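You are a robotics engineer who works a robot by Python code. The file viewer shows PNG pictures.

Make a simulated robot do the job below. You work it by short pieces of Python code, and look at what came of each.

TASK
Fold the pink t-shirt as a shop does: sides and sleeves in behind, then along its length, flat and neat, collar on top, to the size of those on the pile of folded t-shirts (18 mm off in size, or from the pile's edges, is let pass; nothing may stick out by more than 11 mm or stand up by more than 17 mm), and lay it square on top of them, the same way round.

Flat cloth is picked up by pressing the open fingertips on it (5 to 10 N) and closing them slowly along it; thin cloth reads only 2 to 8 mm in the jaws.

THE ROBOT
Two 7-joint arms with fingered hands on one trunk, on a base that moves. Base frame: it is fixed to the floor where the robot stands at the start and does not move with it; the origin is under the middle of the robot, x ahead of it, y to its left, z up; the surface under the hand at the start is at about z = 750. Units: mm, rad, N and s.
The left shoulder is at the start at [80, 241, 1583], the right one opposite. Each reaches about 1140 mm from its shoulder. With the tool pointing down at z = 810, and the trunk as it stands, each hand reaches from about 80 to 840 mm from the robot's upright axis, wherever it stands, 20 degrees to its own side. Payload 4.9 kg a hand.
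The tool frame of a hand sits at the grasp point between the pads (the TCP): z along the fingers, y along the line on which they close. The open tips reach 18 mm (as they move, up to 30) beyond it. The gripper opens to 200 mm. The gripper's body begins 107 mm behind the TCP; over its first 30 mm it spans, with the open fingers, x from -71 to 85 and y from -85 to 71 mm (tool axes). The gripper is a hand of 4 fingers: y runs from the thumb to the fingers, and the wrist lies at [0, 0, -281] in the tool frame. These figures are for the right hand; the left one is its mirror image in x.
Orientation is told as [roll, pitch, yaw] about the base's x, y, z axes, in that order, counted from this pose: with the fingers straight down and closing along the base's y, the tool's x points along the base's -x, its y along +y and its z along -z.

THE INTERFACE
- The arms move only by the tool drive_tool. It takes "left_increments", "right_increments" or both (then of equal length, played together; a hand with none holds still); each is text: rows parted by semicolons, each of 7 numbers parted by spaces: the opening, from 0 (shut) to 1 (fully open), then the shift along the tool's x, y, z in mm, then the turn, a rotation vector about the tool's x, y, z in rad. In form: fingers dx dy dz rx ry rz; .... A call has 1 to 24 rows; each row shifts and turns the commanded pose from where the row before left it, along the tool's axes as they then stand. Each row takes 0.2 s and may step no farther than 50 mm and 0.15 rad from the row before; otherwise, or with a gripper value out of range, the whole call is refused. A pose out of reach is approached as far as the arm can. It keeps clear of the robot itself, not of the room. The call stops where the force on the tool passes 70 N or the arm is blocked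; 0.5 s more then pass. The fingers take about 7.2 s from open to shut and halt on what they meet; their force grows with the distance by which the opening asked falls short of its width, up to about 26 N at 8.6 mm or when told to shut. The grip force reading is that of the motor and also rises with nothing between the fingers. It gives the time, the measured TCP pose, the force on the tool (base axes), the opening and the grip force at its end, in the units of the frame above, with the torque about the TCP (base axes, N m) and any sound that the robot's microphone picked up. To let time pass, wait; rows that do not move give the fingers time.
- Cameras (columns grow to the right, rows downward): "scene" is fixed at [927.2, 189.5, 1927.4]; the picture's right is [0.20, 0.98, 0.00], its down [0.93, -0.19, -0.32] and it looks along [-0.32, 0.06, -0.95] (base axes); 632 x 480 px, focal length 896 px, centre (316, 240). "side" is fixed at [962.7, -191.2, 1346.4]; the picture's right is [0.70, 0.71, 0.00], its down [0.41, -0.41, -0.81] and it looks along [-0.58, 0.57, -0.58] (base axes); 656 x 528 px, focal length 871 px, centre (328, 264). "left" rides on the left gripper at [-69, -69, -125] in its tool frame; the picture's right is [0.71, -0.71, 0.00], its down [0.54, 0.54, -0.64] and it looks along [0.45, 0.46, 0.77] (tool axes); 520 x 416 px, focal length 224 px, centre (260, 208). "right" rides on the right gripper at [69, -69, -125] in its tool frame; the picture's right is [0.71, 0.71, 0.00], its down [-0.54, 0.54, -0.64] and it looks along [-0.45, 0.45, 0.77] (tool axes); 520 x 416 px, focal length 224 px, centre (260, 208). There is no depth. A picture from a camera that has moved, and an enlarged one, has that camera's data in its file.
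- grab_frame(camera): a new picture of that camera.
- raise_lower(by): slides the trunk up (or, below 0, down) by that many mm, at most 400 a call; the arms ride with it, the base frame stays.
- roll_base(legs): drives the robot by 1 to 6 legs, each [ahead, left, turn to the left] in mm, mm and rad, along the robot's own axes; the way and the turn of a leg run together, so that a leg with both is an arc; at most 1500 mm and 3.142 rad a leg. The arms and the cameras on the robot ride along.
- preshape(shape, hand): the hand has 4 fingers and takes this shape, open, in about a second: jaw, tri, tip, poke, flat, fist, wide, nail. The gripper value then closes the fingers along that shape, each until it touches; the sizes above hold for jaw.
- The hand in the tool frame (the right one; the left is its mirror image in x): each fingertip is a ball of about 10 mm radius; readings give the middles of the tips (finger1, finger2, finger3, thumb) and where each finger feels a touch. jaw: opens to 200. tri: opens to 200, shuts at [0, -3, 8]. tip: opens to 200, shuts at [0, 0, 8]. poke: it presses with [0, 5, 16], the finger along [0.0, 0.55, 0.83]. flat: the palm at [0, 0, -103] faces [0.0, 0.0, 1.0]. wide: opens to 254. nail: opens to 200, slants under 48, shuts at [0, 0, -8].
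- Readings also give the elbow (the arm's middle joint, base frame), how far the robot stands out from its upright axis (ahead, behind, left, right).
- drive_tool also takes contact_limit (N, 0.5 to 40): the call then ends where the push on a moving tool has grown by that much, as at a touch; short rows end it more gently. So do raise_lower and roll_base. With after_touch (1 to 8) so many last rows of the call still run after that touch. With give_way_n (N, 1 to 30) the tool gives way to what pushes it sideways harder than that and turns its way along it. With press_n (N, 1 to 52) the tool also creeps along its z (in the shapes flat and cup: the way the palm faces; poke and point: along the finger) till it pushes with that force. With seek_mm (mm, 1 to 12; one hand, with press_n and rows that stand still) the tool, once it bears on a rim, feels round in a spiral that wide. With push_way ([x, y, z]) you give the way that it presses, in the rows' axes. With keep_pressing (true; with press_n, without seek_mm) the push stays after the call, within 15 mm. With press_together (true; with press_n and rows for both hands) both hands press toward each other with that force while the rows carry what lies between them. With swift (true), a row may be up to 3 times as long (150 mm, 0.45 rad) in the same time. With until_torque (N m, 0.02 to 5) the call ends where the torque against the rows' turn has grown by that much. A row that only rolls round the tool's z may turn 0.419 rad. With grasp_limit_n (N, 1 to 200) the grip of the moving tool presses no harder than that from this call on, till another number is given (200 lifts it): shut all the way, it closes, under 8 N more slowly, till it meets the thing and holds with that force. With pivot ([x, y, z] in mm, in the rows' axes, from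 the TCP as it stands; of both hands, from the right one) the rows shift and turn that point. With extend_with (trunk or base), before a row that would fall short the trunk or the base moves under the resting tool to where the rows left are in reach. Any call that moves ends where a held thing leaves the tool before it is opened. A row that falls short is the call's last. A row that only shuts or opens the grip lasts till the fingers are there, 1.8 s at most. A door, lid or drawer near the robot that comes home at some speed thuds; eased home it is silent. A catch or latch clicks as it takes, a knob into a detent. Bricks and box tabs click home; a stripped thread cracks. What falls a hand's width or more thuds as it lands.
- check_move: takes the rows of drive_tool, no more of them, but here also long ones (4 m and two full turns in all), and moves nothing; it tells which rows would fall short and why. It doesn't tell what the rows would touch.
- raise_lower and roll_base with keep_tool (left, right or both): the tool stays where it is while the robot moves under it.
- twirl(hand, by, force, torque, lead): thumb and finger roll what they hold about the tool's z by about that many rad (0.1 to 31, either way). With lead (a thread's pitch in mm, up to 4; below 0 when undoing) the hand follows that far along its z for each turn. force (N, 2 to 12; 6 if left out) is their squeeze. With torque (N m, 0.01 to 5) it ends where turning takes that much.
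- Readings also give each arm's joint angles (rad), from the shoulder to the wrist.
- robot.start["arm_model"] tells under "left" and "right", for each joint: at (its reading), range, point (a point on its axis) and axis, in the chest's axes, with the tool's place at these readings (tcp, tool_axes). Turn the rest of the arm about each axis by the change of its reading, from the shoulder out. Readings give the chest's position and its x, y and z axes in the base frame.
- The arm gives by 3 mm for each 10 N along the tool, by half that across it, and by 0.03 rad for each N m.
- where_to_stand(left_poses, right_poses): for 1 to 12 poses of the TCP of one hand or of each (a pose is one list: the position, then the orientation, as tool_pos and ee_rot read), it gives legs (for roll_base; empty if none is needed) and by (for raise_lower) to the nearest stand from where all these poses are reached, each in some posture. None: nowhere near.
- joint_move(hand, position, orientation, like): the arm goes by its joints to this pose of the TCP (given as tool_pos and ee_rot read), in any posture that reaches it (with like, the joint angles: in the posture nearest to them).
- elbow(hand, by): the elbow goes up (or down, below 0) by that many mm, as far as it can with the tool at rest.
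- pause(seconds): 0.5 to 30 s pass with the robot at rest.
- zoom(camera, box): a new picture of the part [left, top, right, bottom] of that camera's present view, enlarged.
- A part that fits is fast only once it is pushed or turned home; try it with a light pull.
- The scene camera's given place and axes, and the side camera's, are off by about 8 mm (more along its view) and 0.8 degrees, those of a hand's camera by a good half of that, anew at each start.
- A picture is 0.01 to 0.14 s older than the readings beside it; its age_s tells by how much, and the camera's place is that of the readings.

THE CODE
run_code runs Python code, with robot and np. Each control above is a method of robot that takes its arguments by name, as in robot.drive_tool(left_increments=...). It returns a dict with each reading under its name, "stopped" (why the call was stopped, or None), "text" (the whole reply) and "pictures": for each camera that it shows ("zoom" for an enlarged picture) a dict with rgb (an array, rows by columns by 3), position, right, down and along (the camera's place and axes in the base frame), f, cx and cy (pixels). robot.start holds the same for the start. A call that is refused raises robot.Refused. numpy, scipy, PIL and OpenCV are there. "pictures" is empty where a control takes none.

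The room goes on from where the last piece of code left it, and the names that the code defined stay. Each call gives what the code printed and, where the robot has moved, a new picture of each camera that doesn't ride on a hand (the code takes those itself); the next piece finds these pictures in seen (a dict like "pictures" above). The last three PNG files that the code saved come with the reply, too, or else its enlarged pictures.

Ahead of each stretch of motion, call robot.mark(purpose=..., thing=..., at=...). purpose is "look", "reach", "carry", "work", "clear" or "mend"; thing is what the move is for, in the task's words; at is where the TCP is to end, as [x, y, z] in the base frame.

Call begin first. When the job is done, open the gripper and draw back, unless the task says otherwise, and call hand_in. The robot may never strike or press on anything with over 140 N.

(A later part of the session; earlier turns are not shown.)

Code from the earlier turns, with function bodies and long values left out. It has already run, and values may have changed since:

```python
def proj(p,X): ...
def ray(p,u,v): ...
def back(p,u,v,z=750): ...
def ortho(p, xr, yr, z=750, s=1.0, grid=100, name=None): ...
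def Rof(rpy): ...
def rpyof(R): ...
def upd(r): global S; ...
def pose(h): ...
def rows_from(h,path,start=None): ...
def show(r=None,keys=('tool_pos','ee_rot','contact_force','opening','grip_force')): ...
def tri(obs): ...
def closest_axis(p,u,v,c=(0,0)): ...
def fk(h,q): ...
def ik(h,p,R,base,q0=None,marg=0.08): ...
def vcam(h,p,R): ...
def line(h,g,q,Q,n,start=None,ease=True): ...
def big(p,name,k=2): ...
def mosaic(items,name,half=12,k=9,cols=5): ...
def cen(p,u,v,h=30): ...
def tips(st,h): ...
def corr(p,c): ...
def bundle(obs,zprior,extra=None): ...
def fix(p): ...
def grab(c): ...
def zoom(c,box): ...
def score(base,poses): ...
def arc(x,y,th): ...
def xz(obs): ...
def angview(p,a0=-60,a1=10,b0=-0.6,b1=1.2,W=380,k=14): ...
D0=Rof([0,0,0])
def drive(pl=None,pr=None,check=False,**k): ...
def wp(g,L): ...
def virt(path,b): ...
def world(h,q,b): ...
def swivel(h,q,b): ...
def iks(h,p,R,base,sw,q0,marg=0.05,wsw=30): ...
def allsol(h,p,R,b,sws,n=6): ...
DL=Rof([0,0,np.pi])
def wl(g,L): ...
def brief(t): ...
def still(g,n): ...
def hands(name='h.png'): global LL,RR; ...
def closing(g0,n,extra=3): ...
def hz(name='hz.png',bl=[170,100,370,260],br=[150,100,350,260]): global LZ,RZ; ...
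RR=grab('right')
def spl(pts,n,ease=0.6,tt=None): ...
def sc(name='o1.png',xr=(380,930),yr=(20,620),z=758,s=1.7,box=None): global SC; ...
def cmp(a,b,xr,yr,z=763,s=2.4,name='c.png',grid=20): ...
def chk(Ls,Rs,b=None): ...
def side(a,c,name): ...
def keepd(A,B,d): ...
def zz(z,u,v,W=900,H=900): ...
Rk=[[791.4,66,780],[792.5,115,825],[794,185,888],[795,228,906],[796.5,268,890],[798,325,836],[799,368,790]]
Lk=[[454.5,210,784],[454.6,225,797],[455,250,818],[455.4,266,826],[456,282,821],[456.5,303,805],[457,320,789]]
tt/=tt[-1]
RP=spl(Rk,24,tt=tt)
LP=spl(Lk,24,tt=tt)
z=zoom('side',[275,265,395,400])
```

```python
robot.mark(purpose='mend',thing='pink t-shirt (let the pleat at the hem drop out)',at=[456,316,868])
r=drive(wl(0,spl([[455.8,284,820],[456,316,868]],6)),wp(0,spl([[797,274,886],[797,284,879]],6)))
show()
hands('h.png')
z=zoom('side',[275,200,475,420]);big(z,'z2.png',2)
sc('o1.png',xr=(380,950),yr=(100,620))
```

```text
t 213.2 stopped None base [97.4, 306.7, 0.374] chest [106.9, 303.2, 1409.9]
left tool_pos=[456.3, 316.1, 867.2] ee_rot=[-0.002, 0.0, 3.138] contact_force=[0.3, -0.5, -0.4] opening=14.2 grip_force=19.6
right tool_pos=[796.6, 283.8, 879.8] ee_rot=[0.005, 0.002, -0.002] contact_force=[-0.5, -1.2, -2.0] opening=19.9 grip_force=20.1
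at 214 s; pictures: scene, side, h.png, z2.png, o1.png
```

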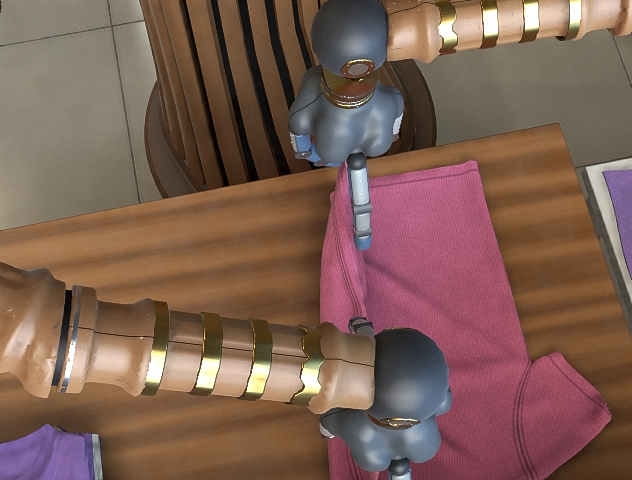

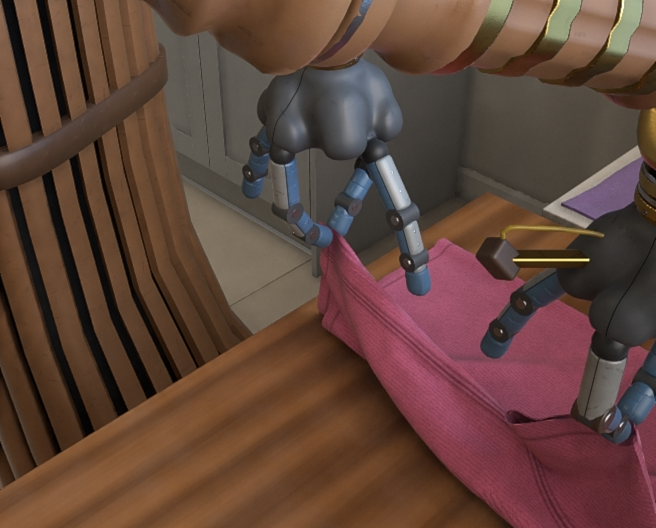

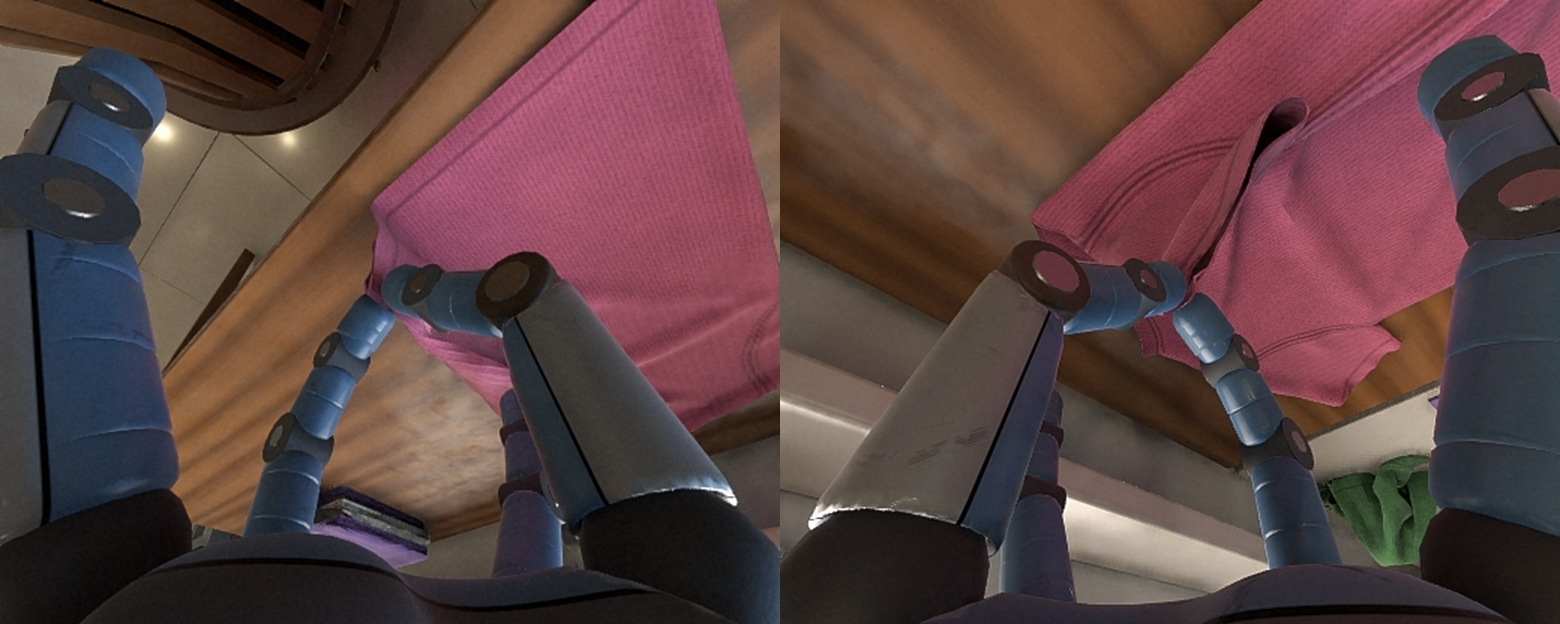

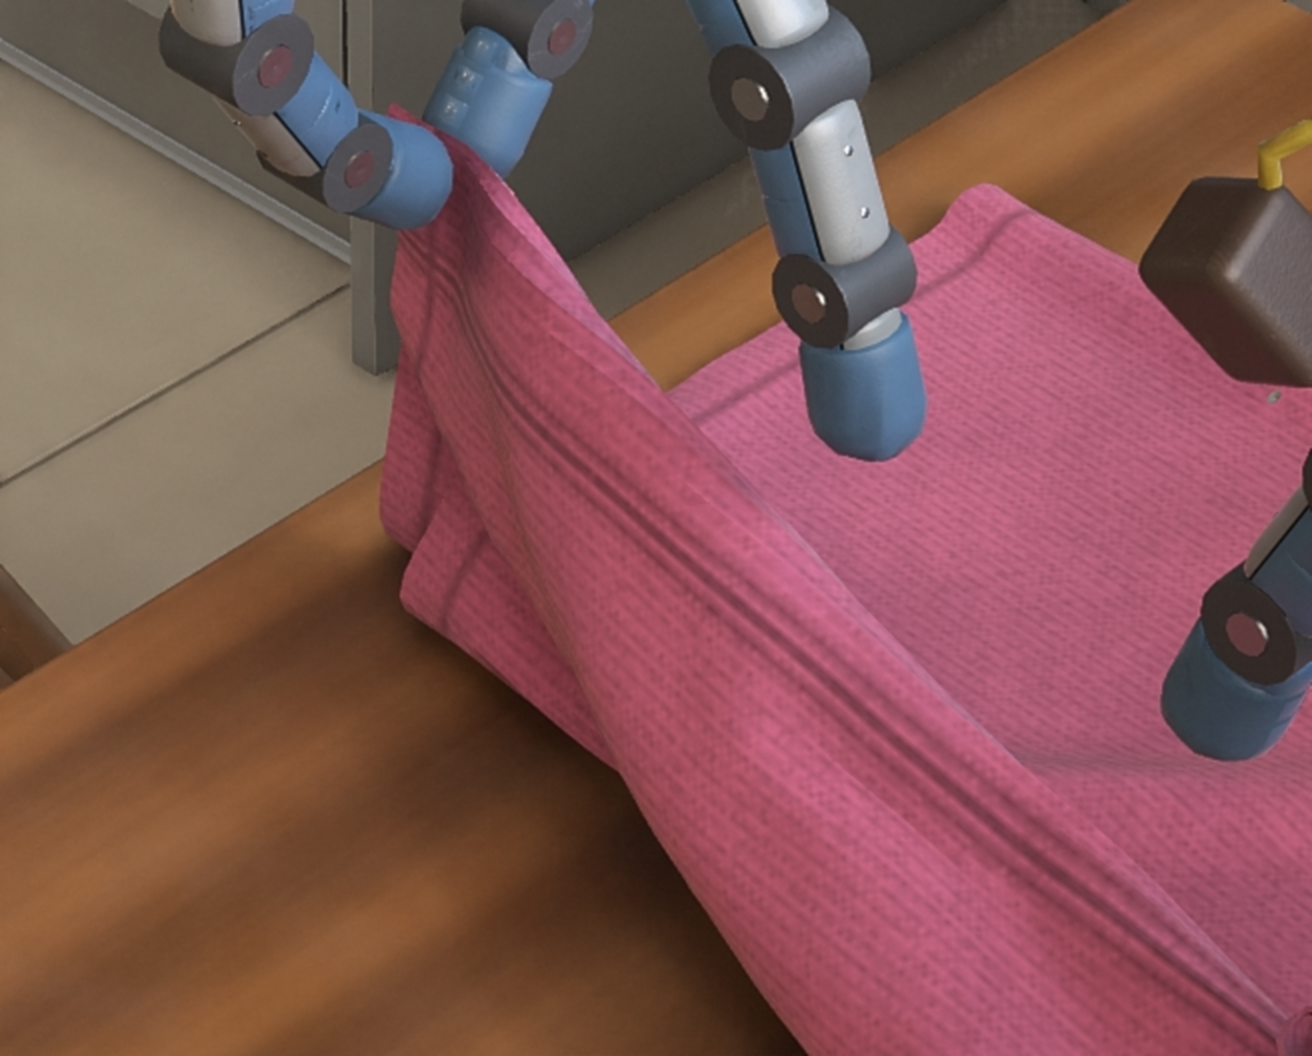

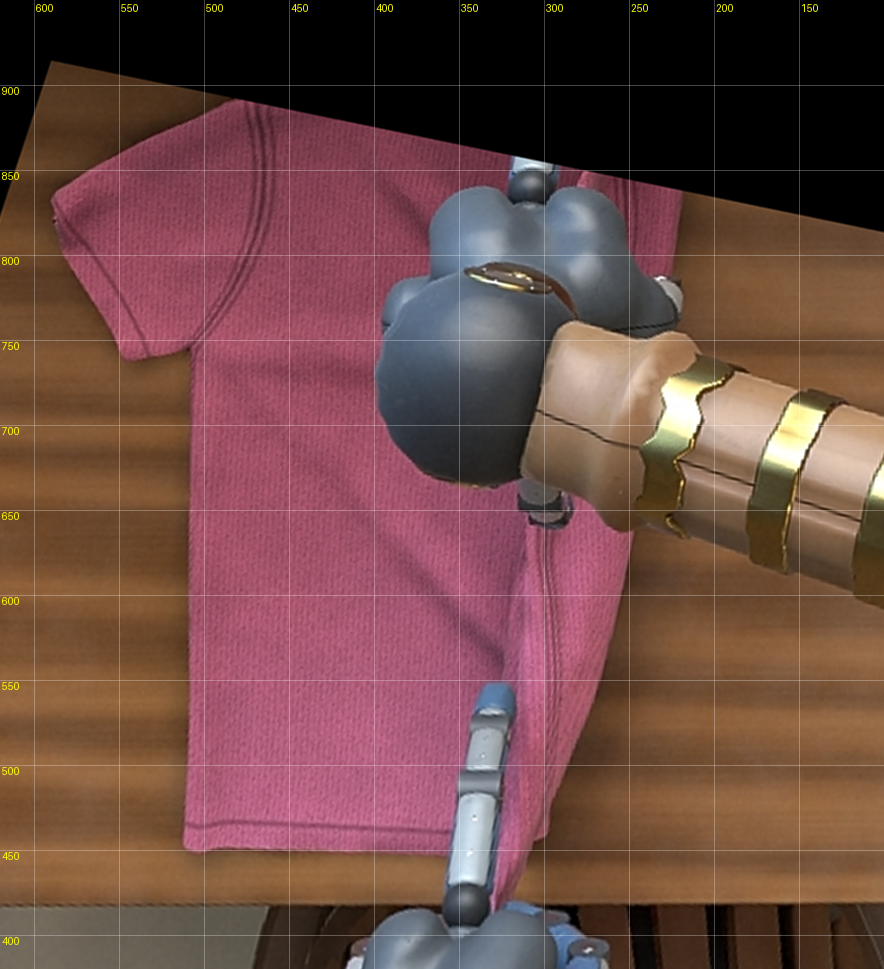

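```python
robot.mark(purpose='work',thing='pink t-shirt (fold the first side and sleeve in)',at=[799,362,792])
Lk=[[456.3,316,867],[456,296,842],[455.6,285,822],[456,292,806],[457,310,793]]
Rk=[[796.6,284,880],[797,289,872],[797.3,302,858],[798,326,832],[798.7,352,805]]
tt=[0,0.25,0.45,0.7,1]
r=drive(wl(0,spl(Lk,16,tt=tt)),wp(0,spl(Rk,16,tt=tt)))
show()
hands('h.png')
sc('o1.png',xr=(380,950),yr=(100,620))
z=zoom('side',[260,240,656,528]);big(z,'z.png',2)
```

```text
t 217.1 stopped None base [97.4, 306.7, 0.374] chest [106.9, 303.7, 1410.1]
left tool_pos=[456.9, 310.1, 792.9] ee_rot=[0.007, 0.005, -3.138] contact_force=[-0.2, -0.2, 0.1] opening=14.2 grip_force=19.7
right tool_pos=[799.0, 352.1, 804.3] ee_rot=[-0.005, -0.004, 0.007] contact_force=[-0.6, -1.0, 0.0] opening=19.9 grip_force=19.8
at 217 s; pictures: scene, side, h.png, o1.png, z.png
```

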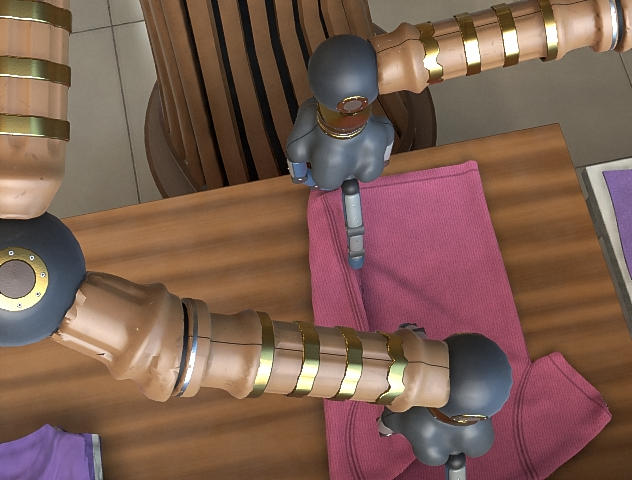

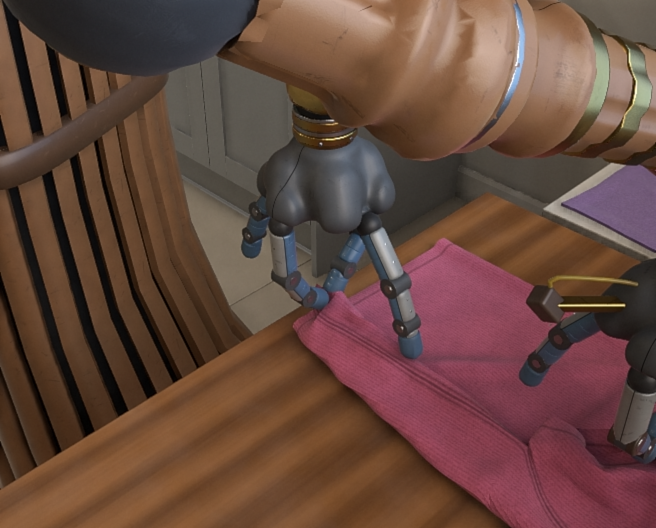

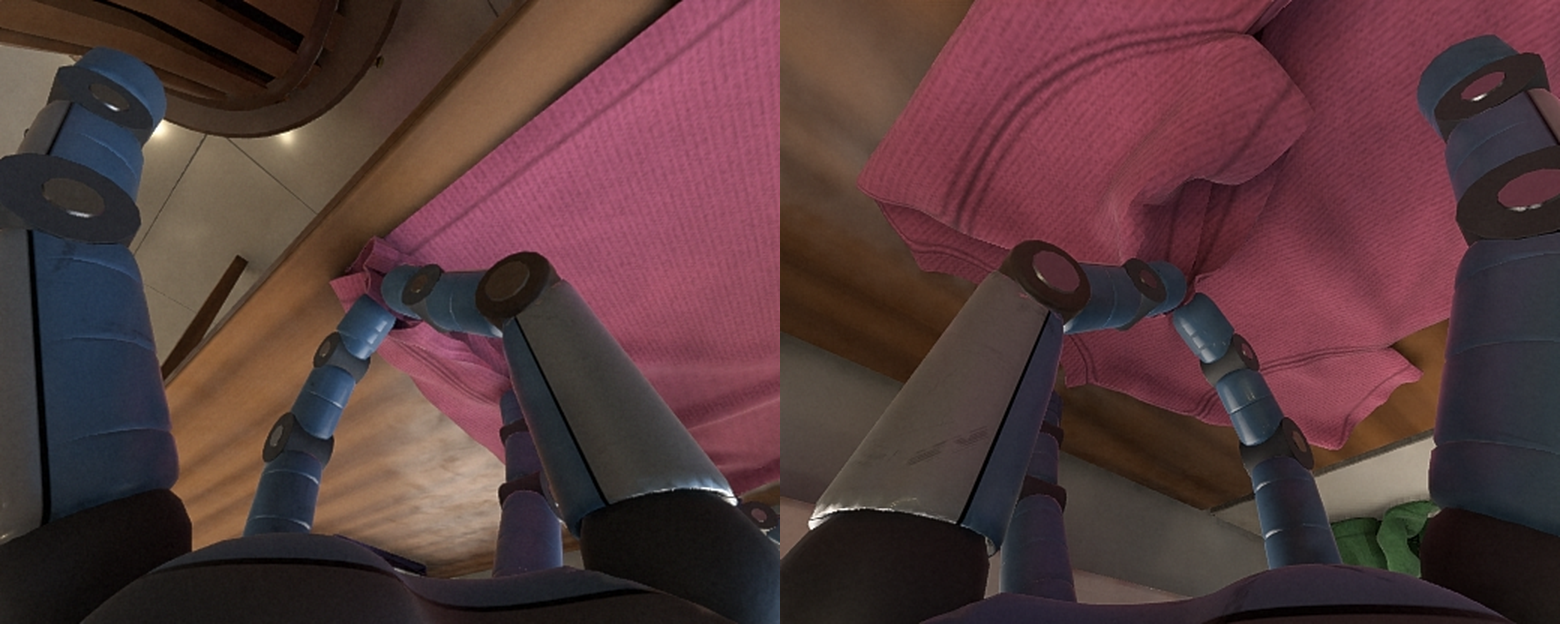

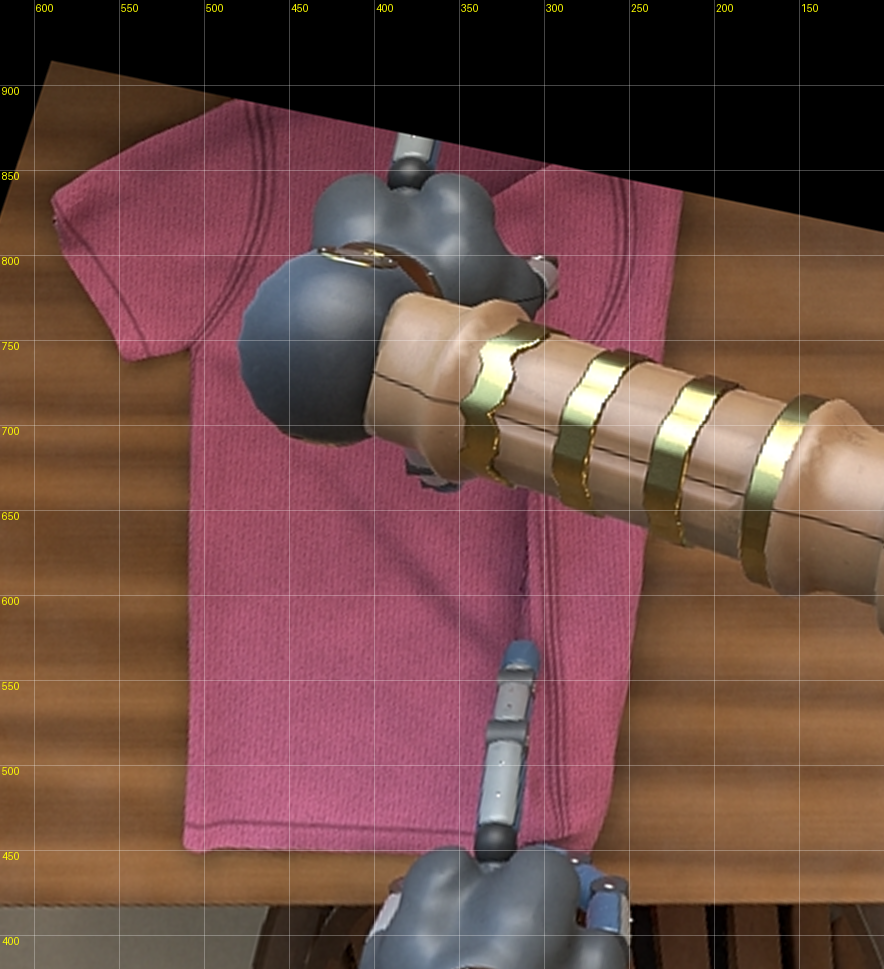

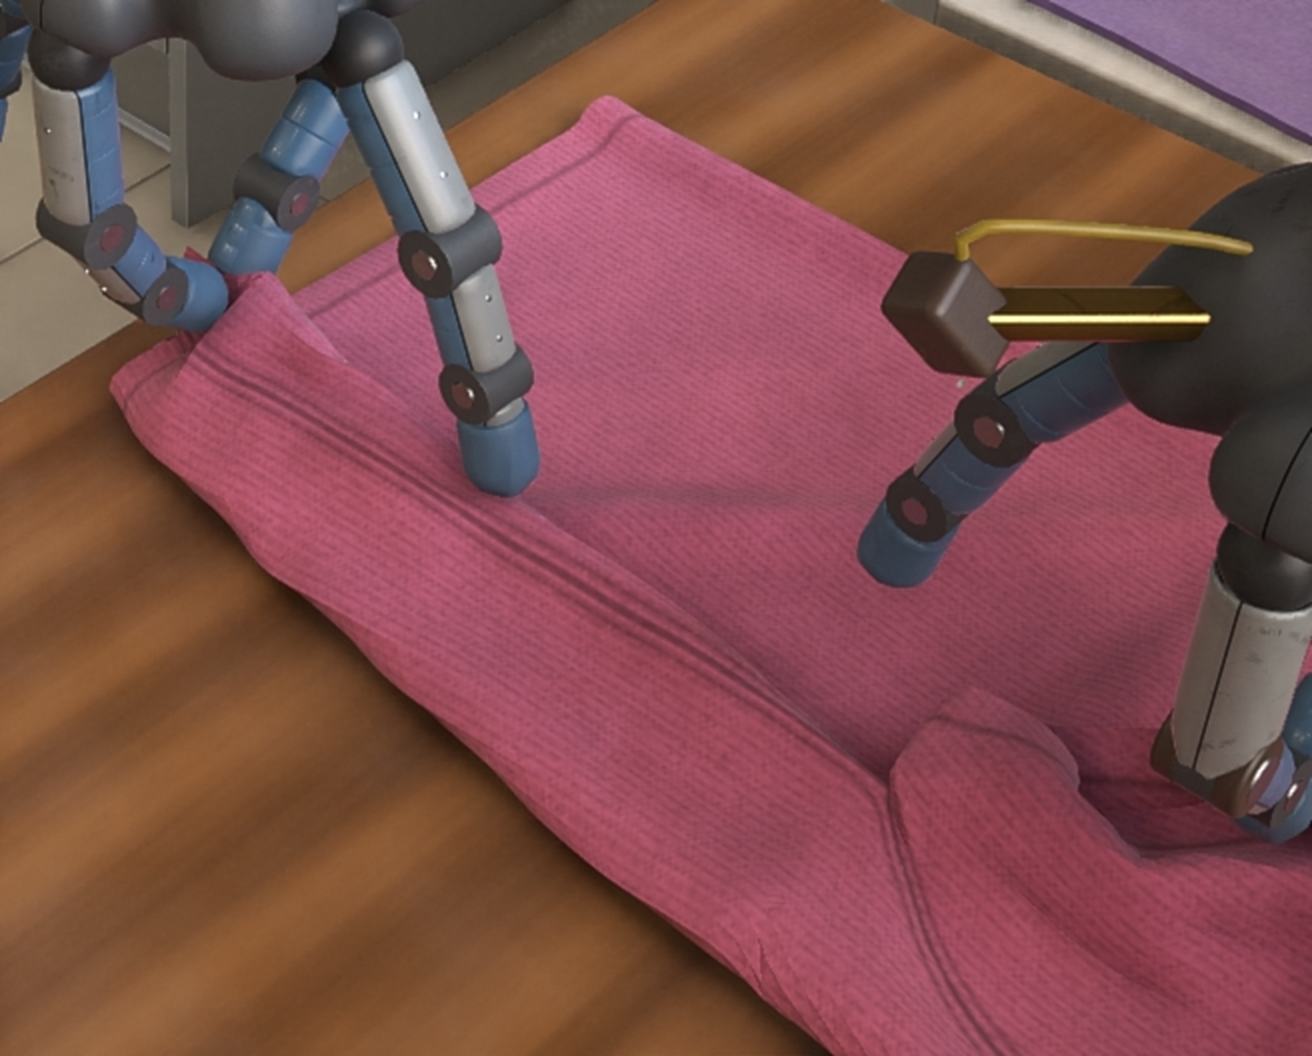

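```python
o=ortho(fix(RR),(660,960),(190,490),z=768,s=3,grid=50,name='o2.png')
zr=zoom('right',[150,0,400,220]);big(zr,'z.png',2)
zs=zoom('side',[490,400,656,528]);big(zs,'z2.png',2)
```

```text
at 217 s; pictures: o2.png, z.png, z2.png
```

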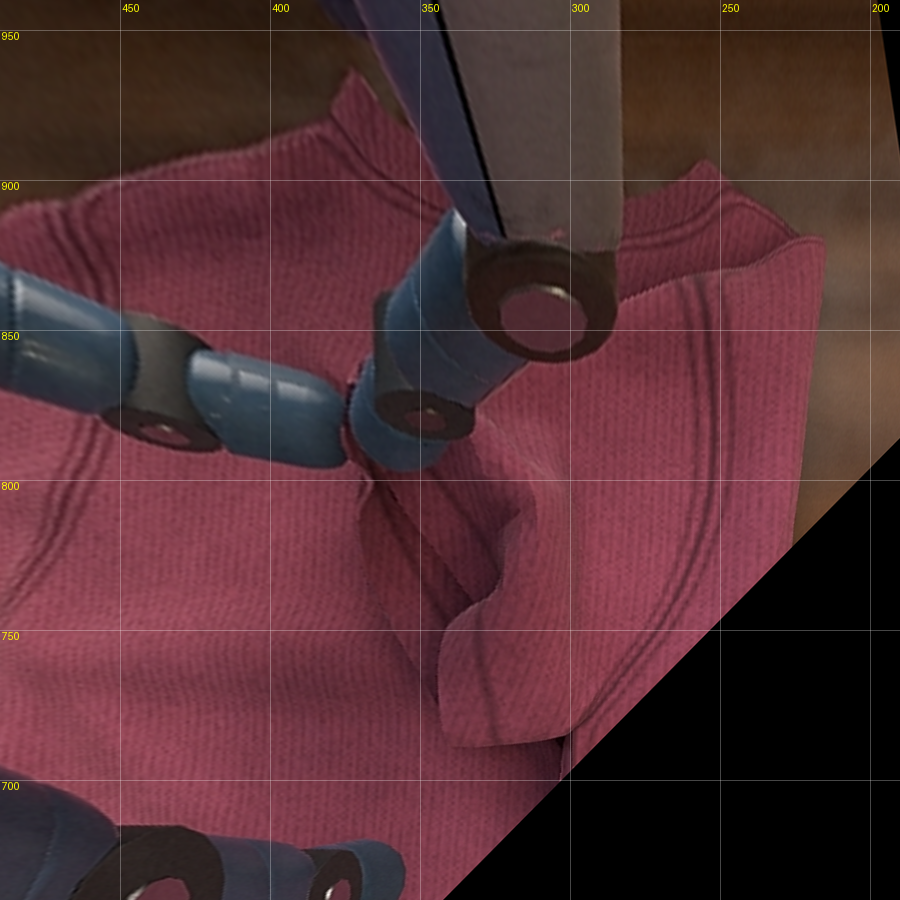

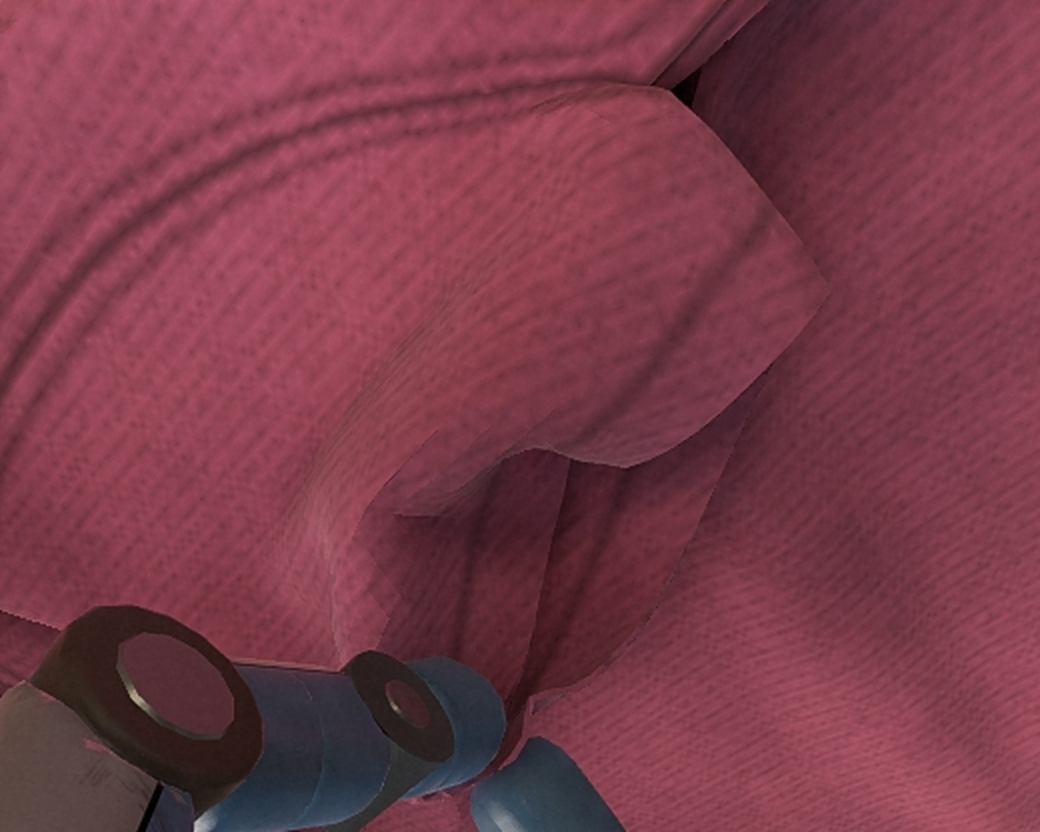

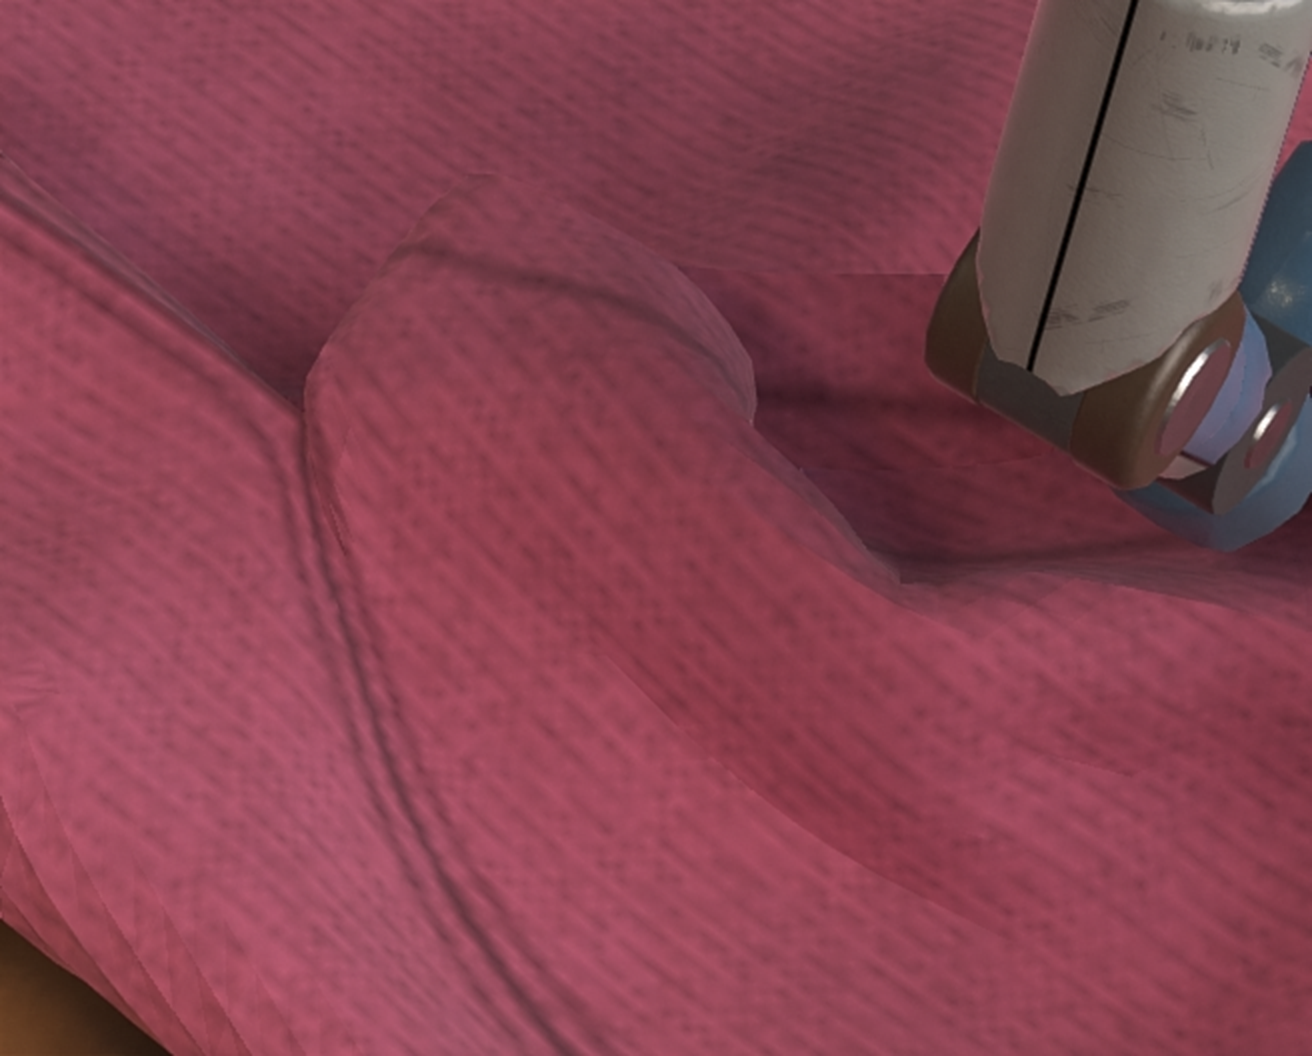

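```python
r=drive(wl(0,spl([[457,310,793],[457.5,320,789]],6)),wp(0,spl([[799,352,804],[803,366,799],[807,376,792]],6)))
show()
hands('h.png')
o=ortho(fix(RR),(660,960),(190,490),z=768,s=3,grid=50,name='o2.png')
z=zoom('side',[260,240,656,528]);big(z,'z.png',2)
```

```text
t 218.6 stopped None base [97.4, 306.7, 0.374] chest [106.9, 304.0, 1410.2]
left tool_pos=[457.1, 319.7, 789.5] ee_rot=[-0.005, -0.003, 3.136] contact_force=[-0.4, -1.4, -0.9] opening=14.2 grip_force=19.6
right tool_pos=[806.7, 376.5, 791.9] ee_rot=[0.004, 0.0, -0.002] contact_force=[-1.7, -0.1, -0.6] opening=19.9 grip_force=19.7
at 219 s; pictures: scene, side, h.png, o2.png, z.png
```

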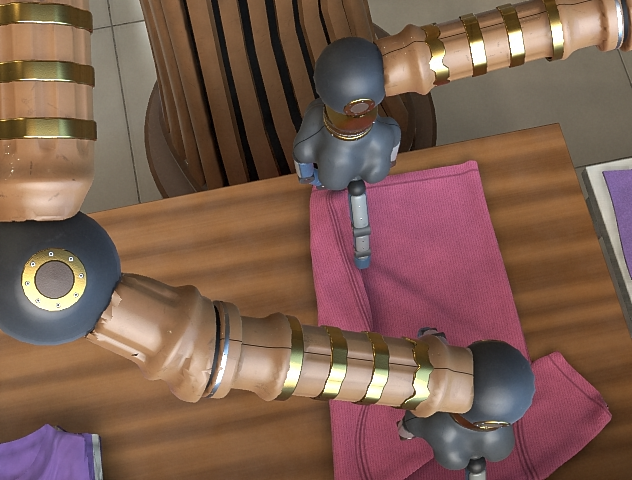

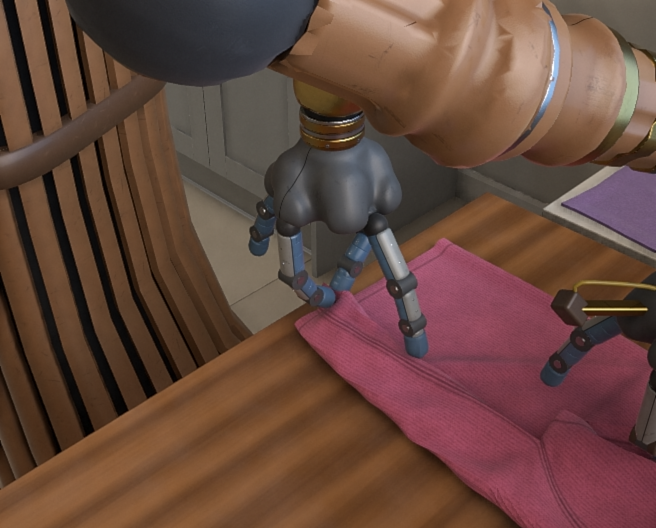

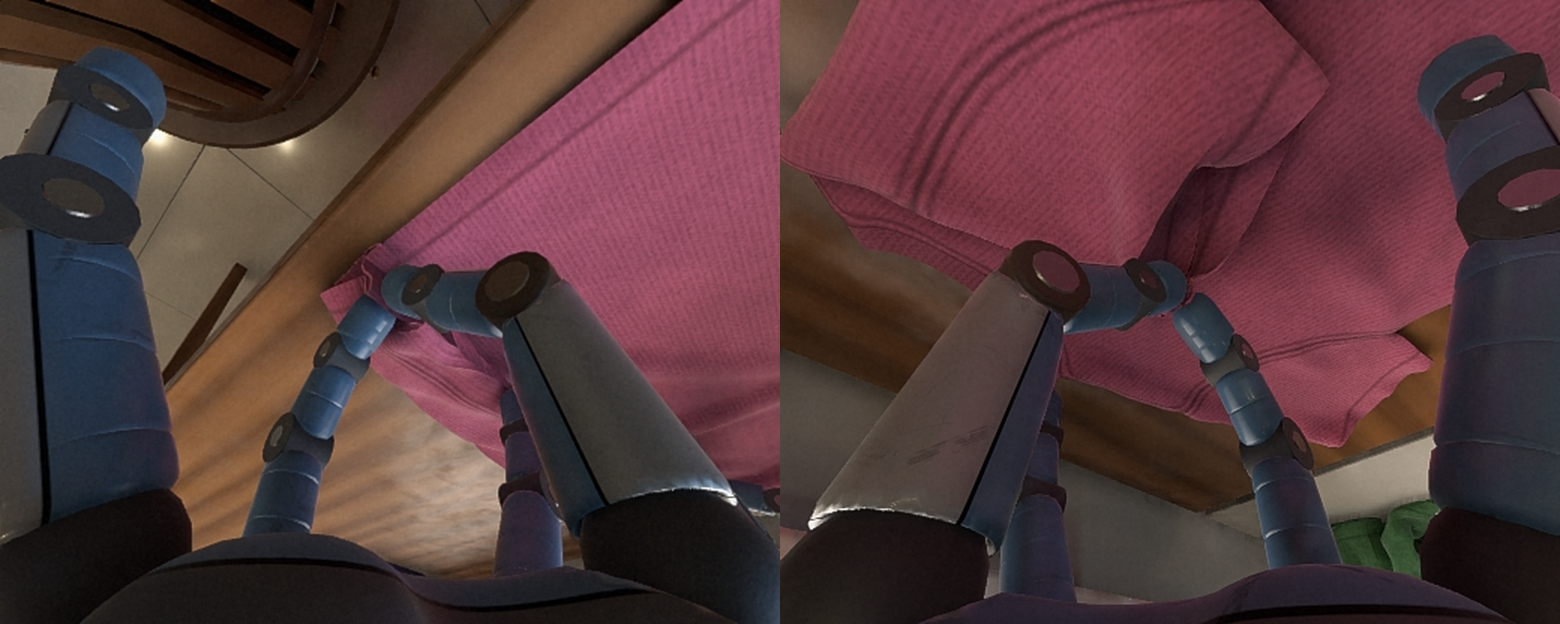

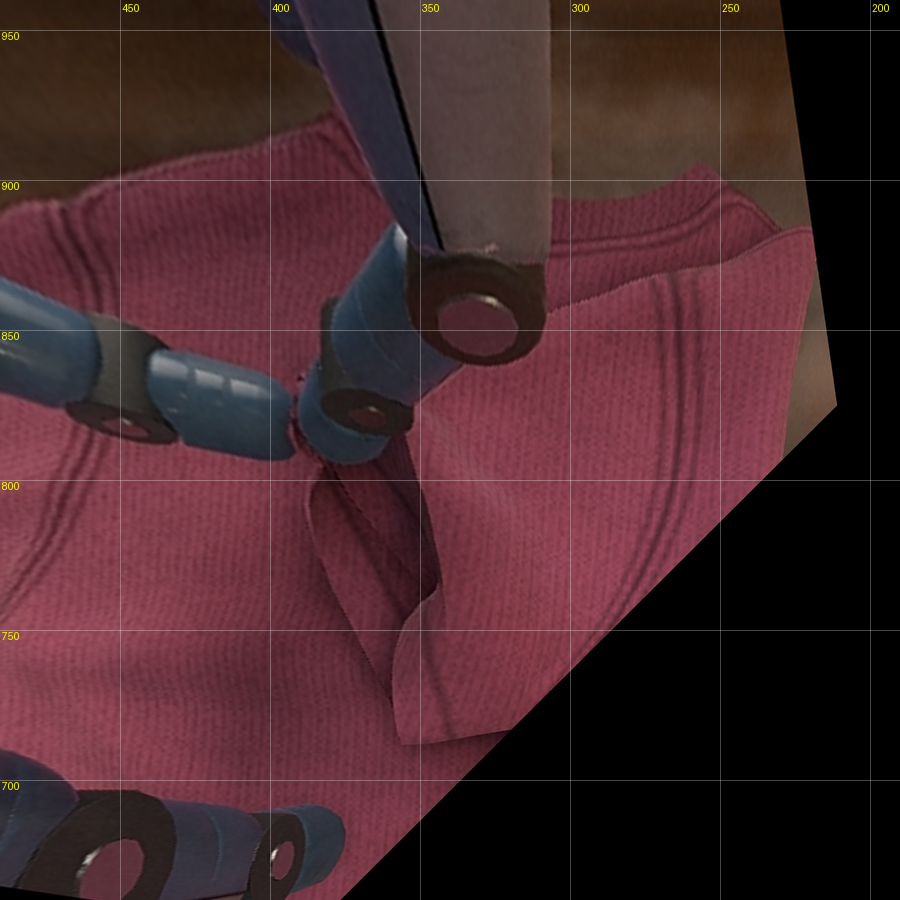

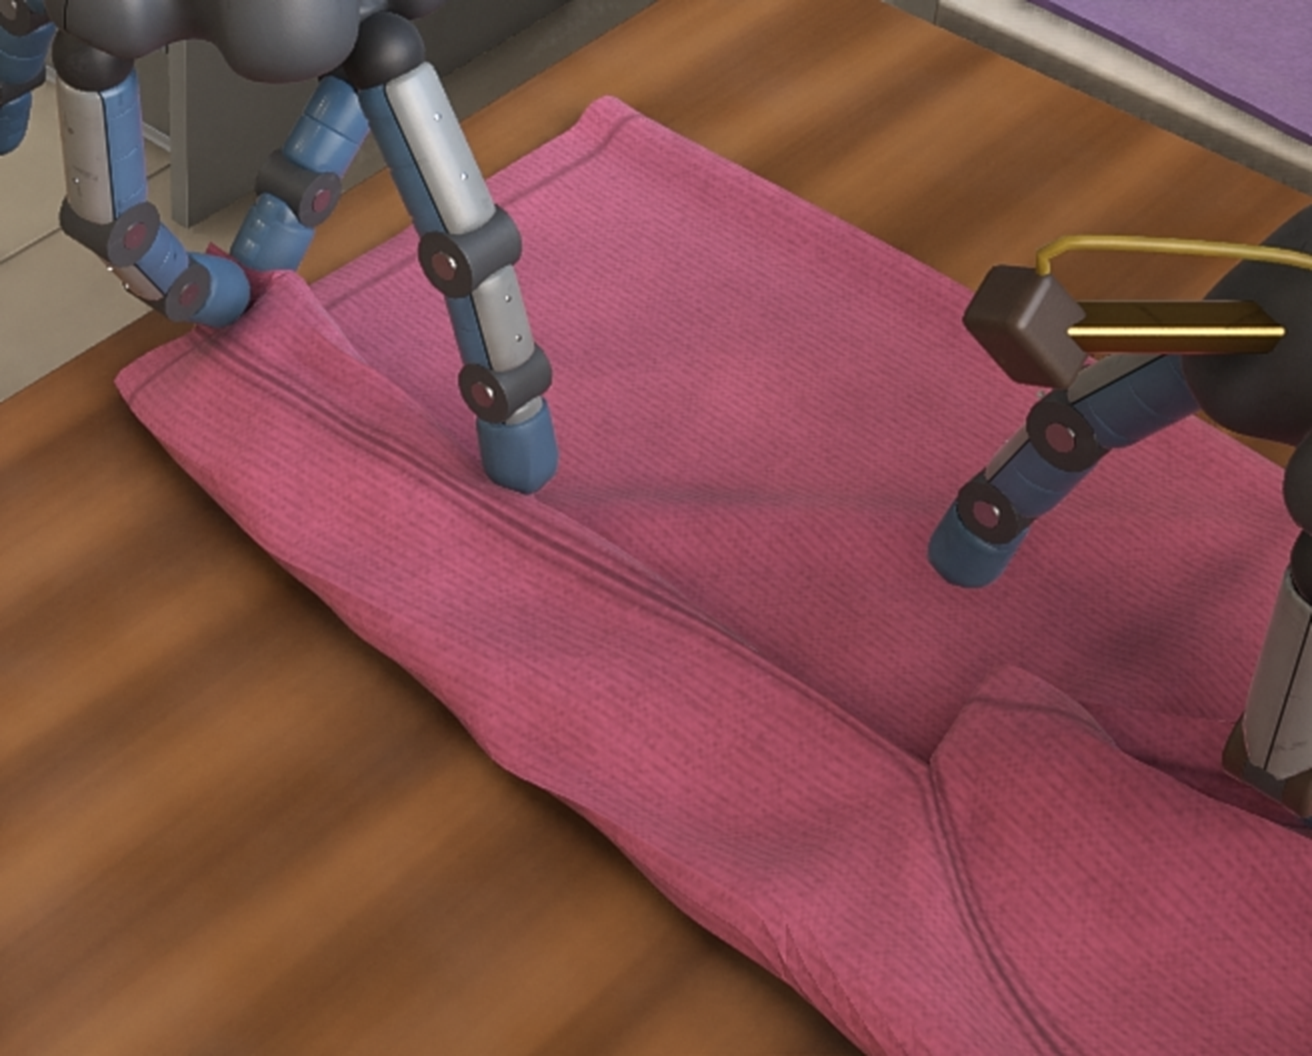

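```python
robot.mark(purpose='clear',thing='pink t-shirt',at=[808,410,812])
gs=[0.10,0.13,0.16,0.19,0.2,0.2,0.2,0.2]
dy=[1,4,7,11,17,26,37,50];dz=[0,0,1,2,4,7,14,26]
pl=[(g,np.array([457.2,319.7+a,789.5+b]),DL) for g,a,b in zip(gs,dy,dz)]
pr=[(g+0.03,np.array([806.7,376.5+a,792+b*0.8]),D0) for g,a,b in zip(gs,dy,dz)]
r=drive(pl,pr)
robot.mark(purpose='reach',thing='pink t-shirt (hem corner and sleeve tip, second side)',at=[826,570,845])
pl=wl(0.22,spl([pl[-1][1],[460,430,842],[464,502,840]],9,ease=0.4))
pr=wp(0.26,spl([pr[-1][1],[815,490,845],[826,568,845]],9,ease=0.4))
r=drive(pl,pr)
show()
hands('h.png')
sc('o1.png',xr=(380,950),yr=(100,620))
o=ortho(fix(RR),(660,980),(190,640),z=762,s=2.4,grid=50,name='o2.png')
```

```text
t 223.5 stopped None base [97.4, 306.7, 0.374] chest [106.7, 306.3, 1409.9]
left tool_pos=[464.6, 502.1, 840.3] ee_rot=[0.002, 0.0, -3.14] contact_force=[0.7, -0.2, -1.1] opening=44.3 grip_force=0.1
right tool_pos=[825.5, 568.1, 844.5] ee_rot=[0.0, -0.003, -0.002] contact_force=[-0.9, 0.3, -0.3] opening=51.9 grip_force=0.2
at 224 s; pictures: scene, side, h.png, o1.png, o2.png
```

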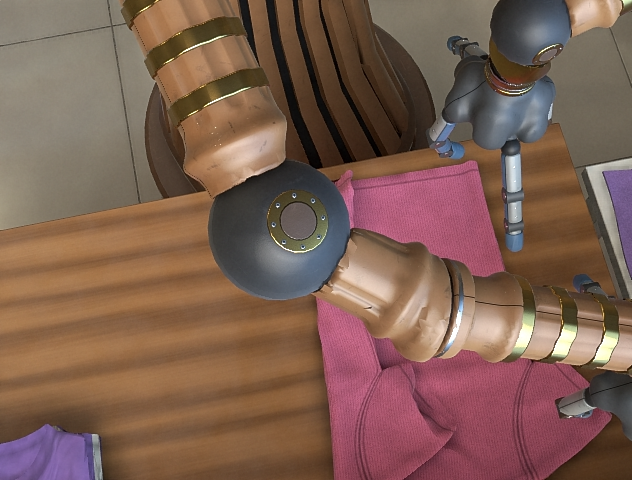

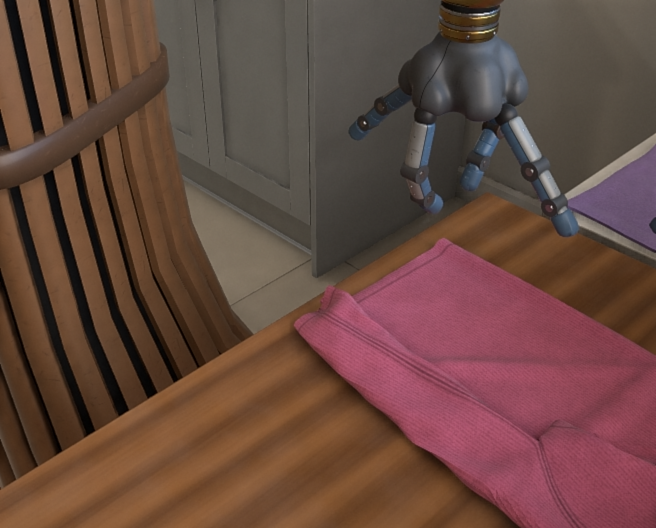

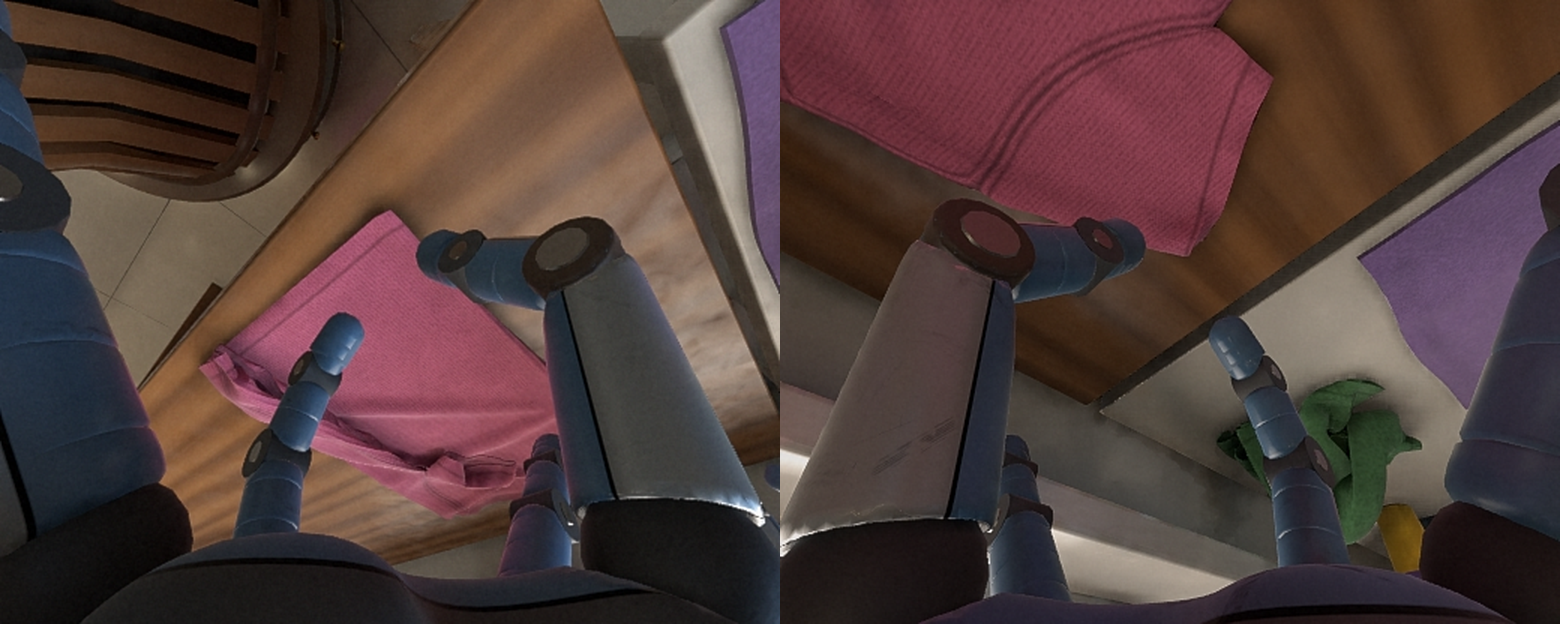

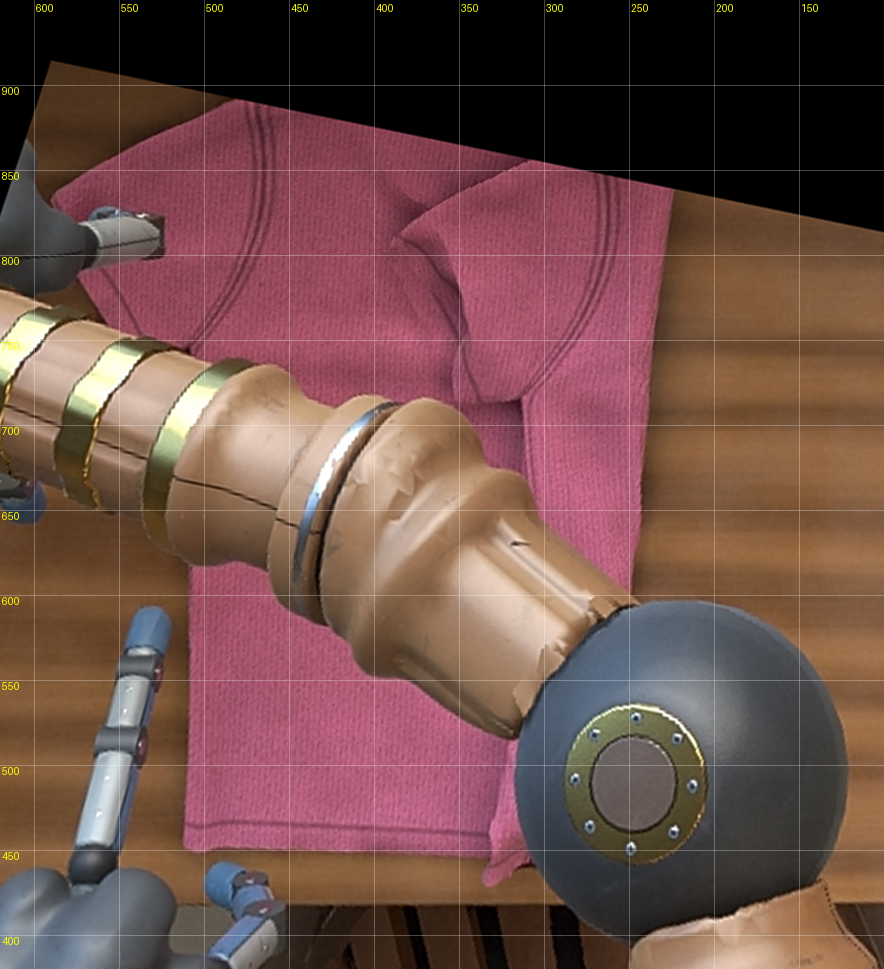

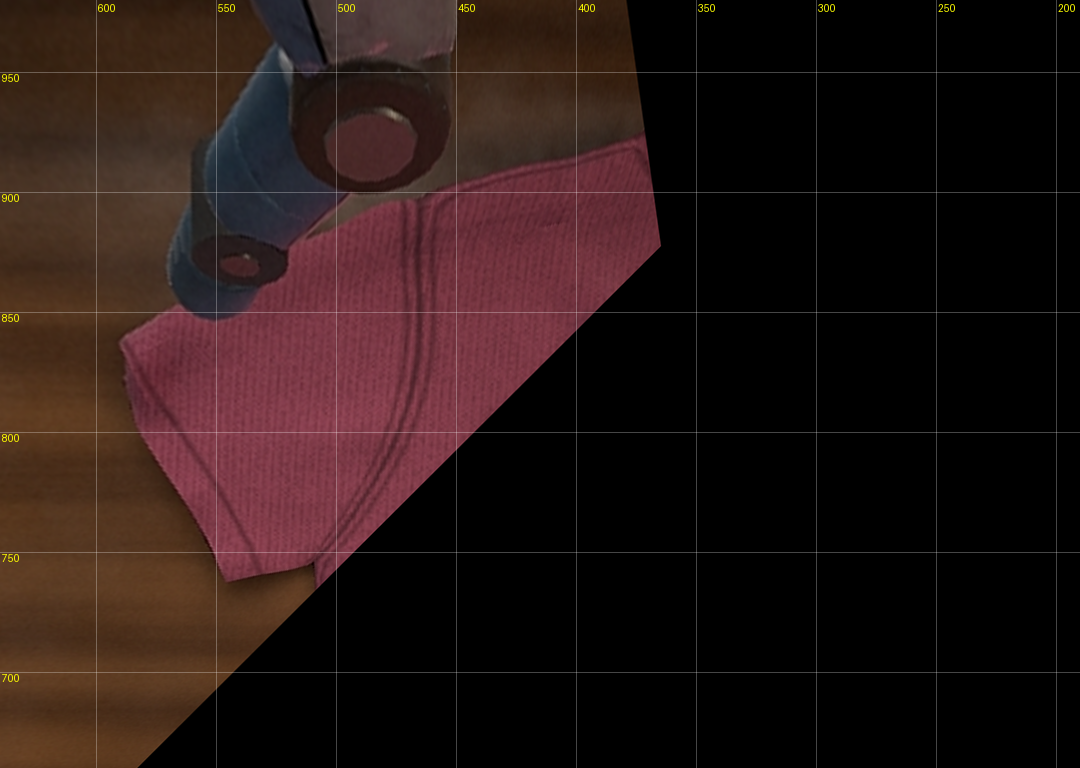

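```python
z1=zoom('left',[125,215,225,295]);big(z1,'z1.png',2)
z2=zoom('side',[285,265,415,370]);big(z2,'z2.png',2)
z3=zoom('left',[250,265,370,360]);big(z3,'z3.png',2)
```

```text
at 224 s; pictures: z1.png, z2.png, z3.png
```

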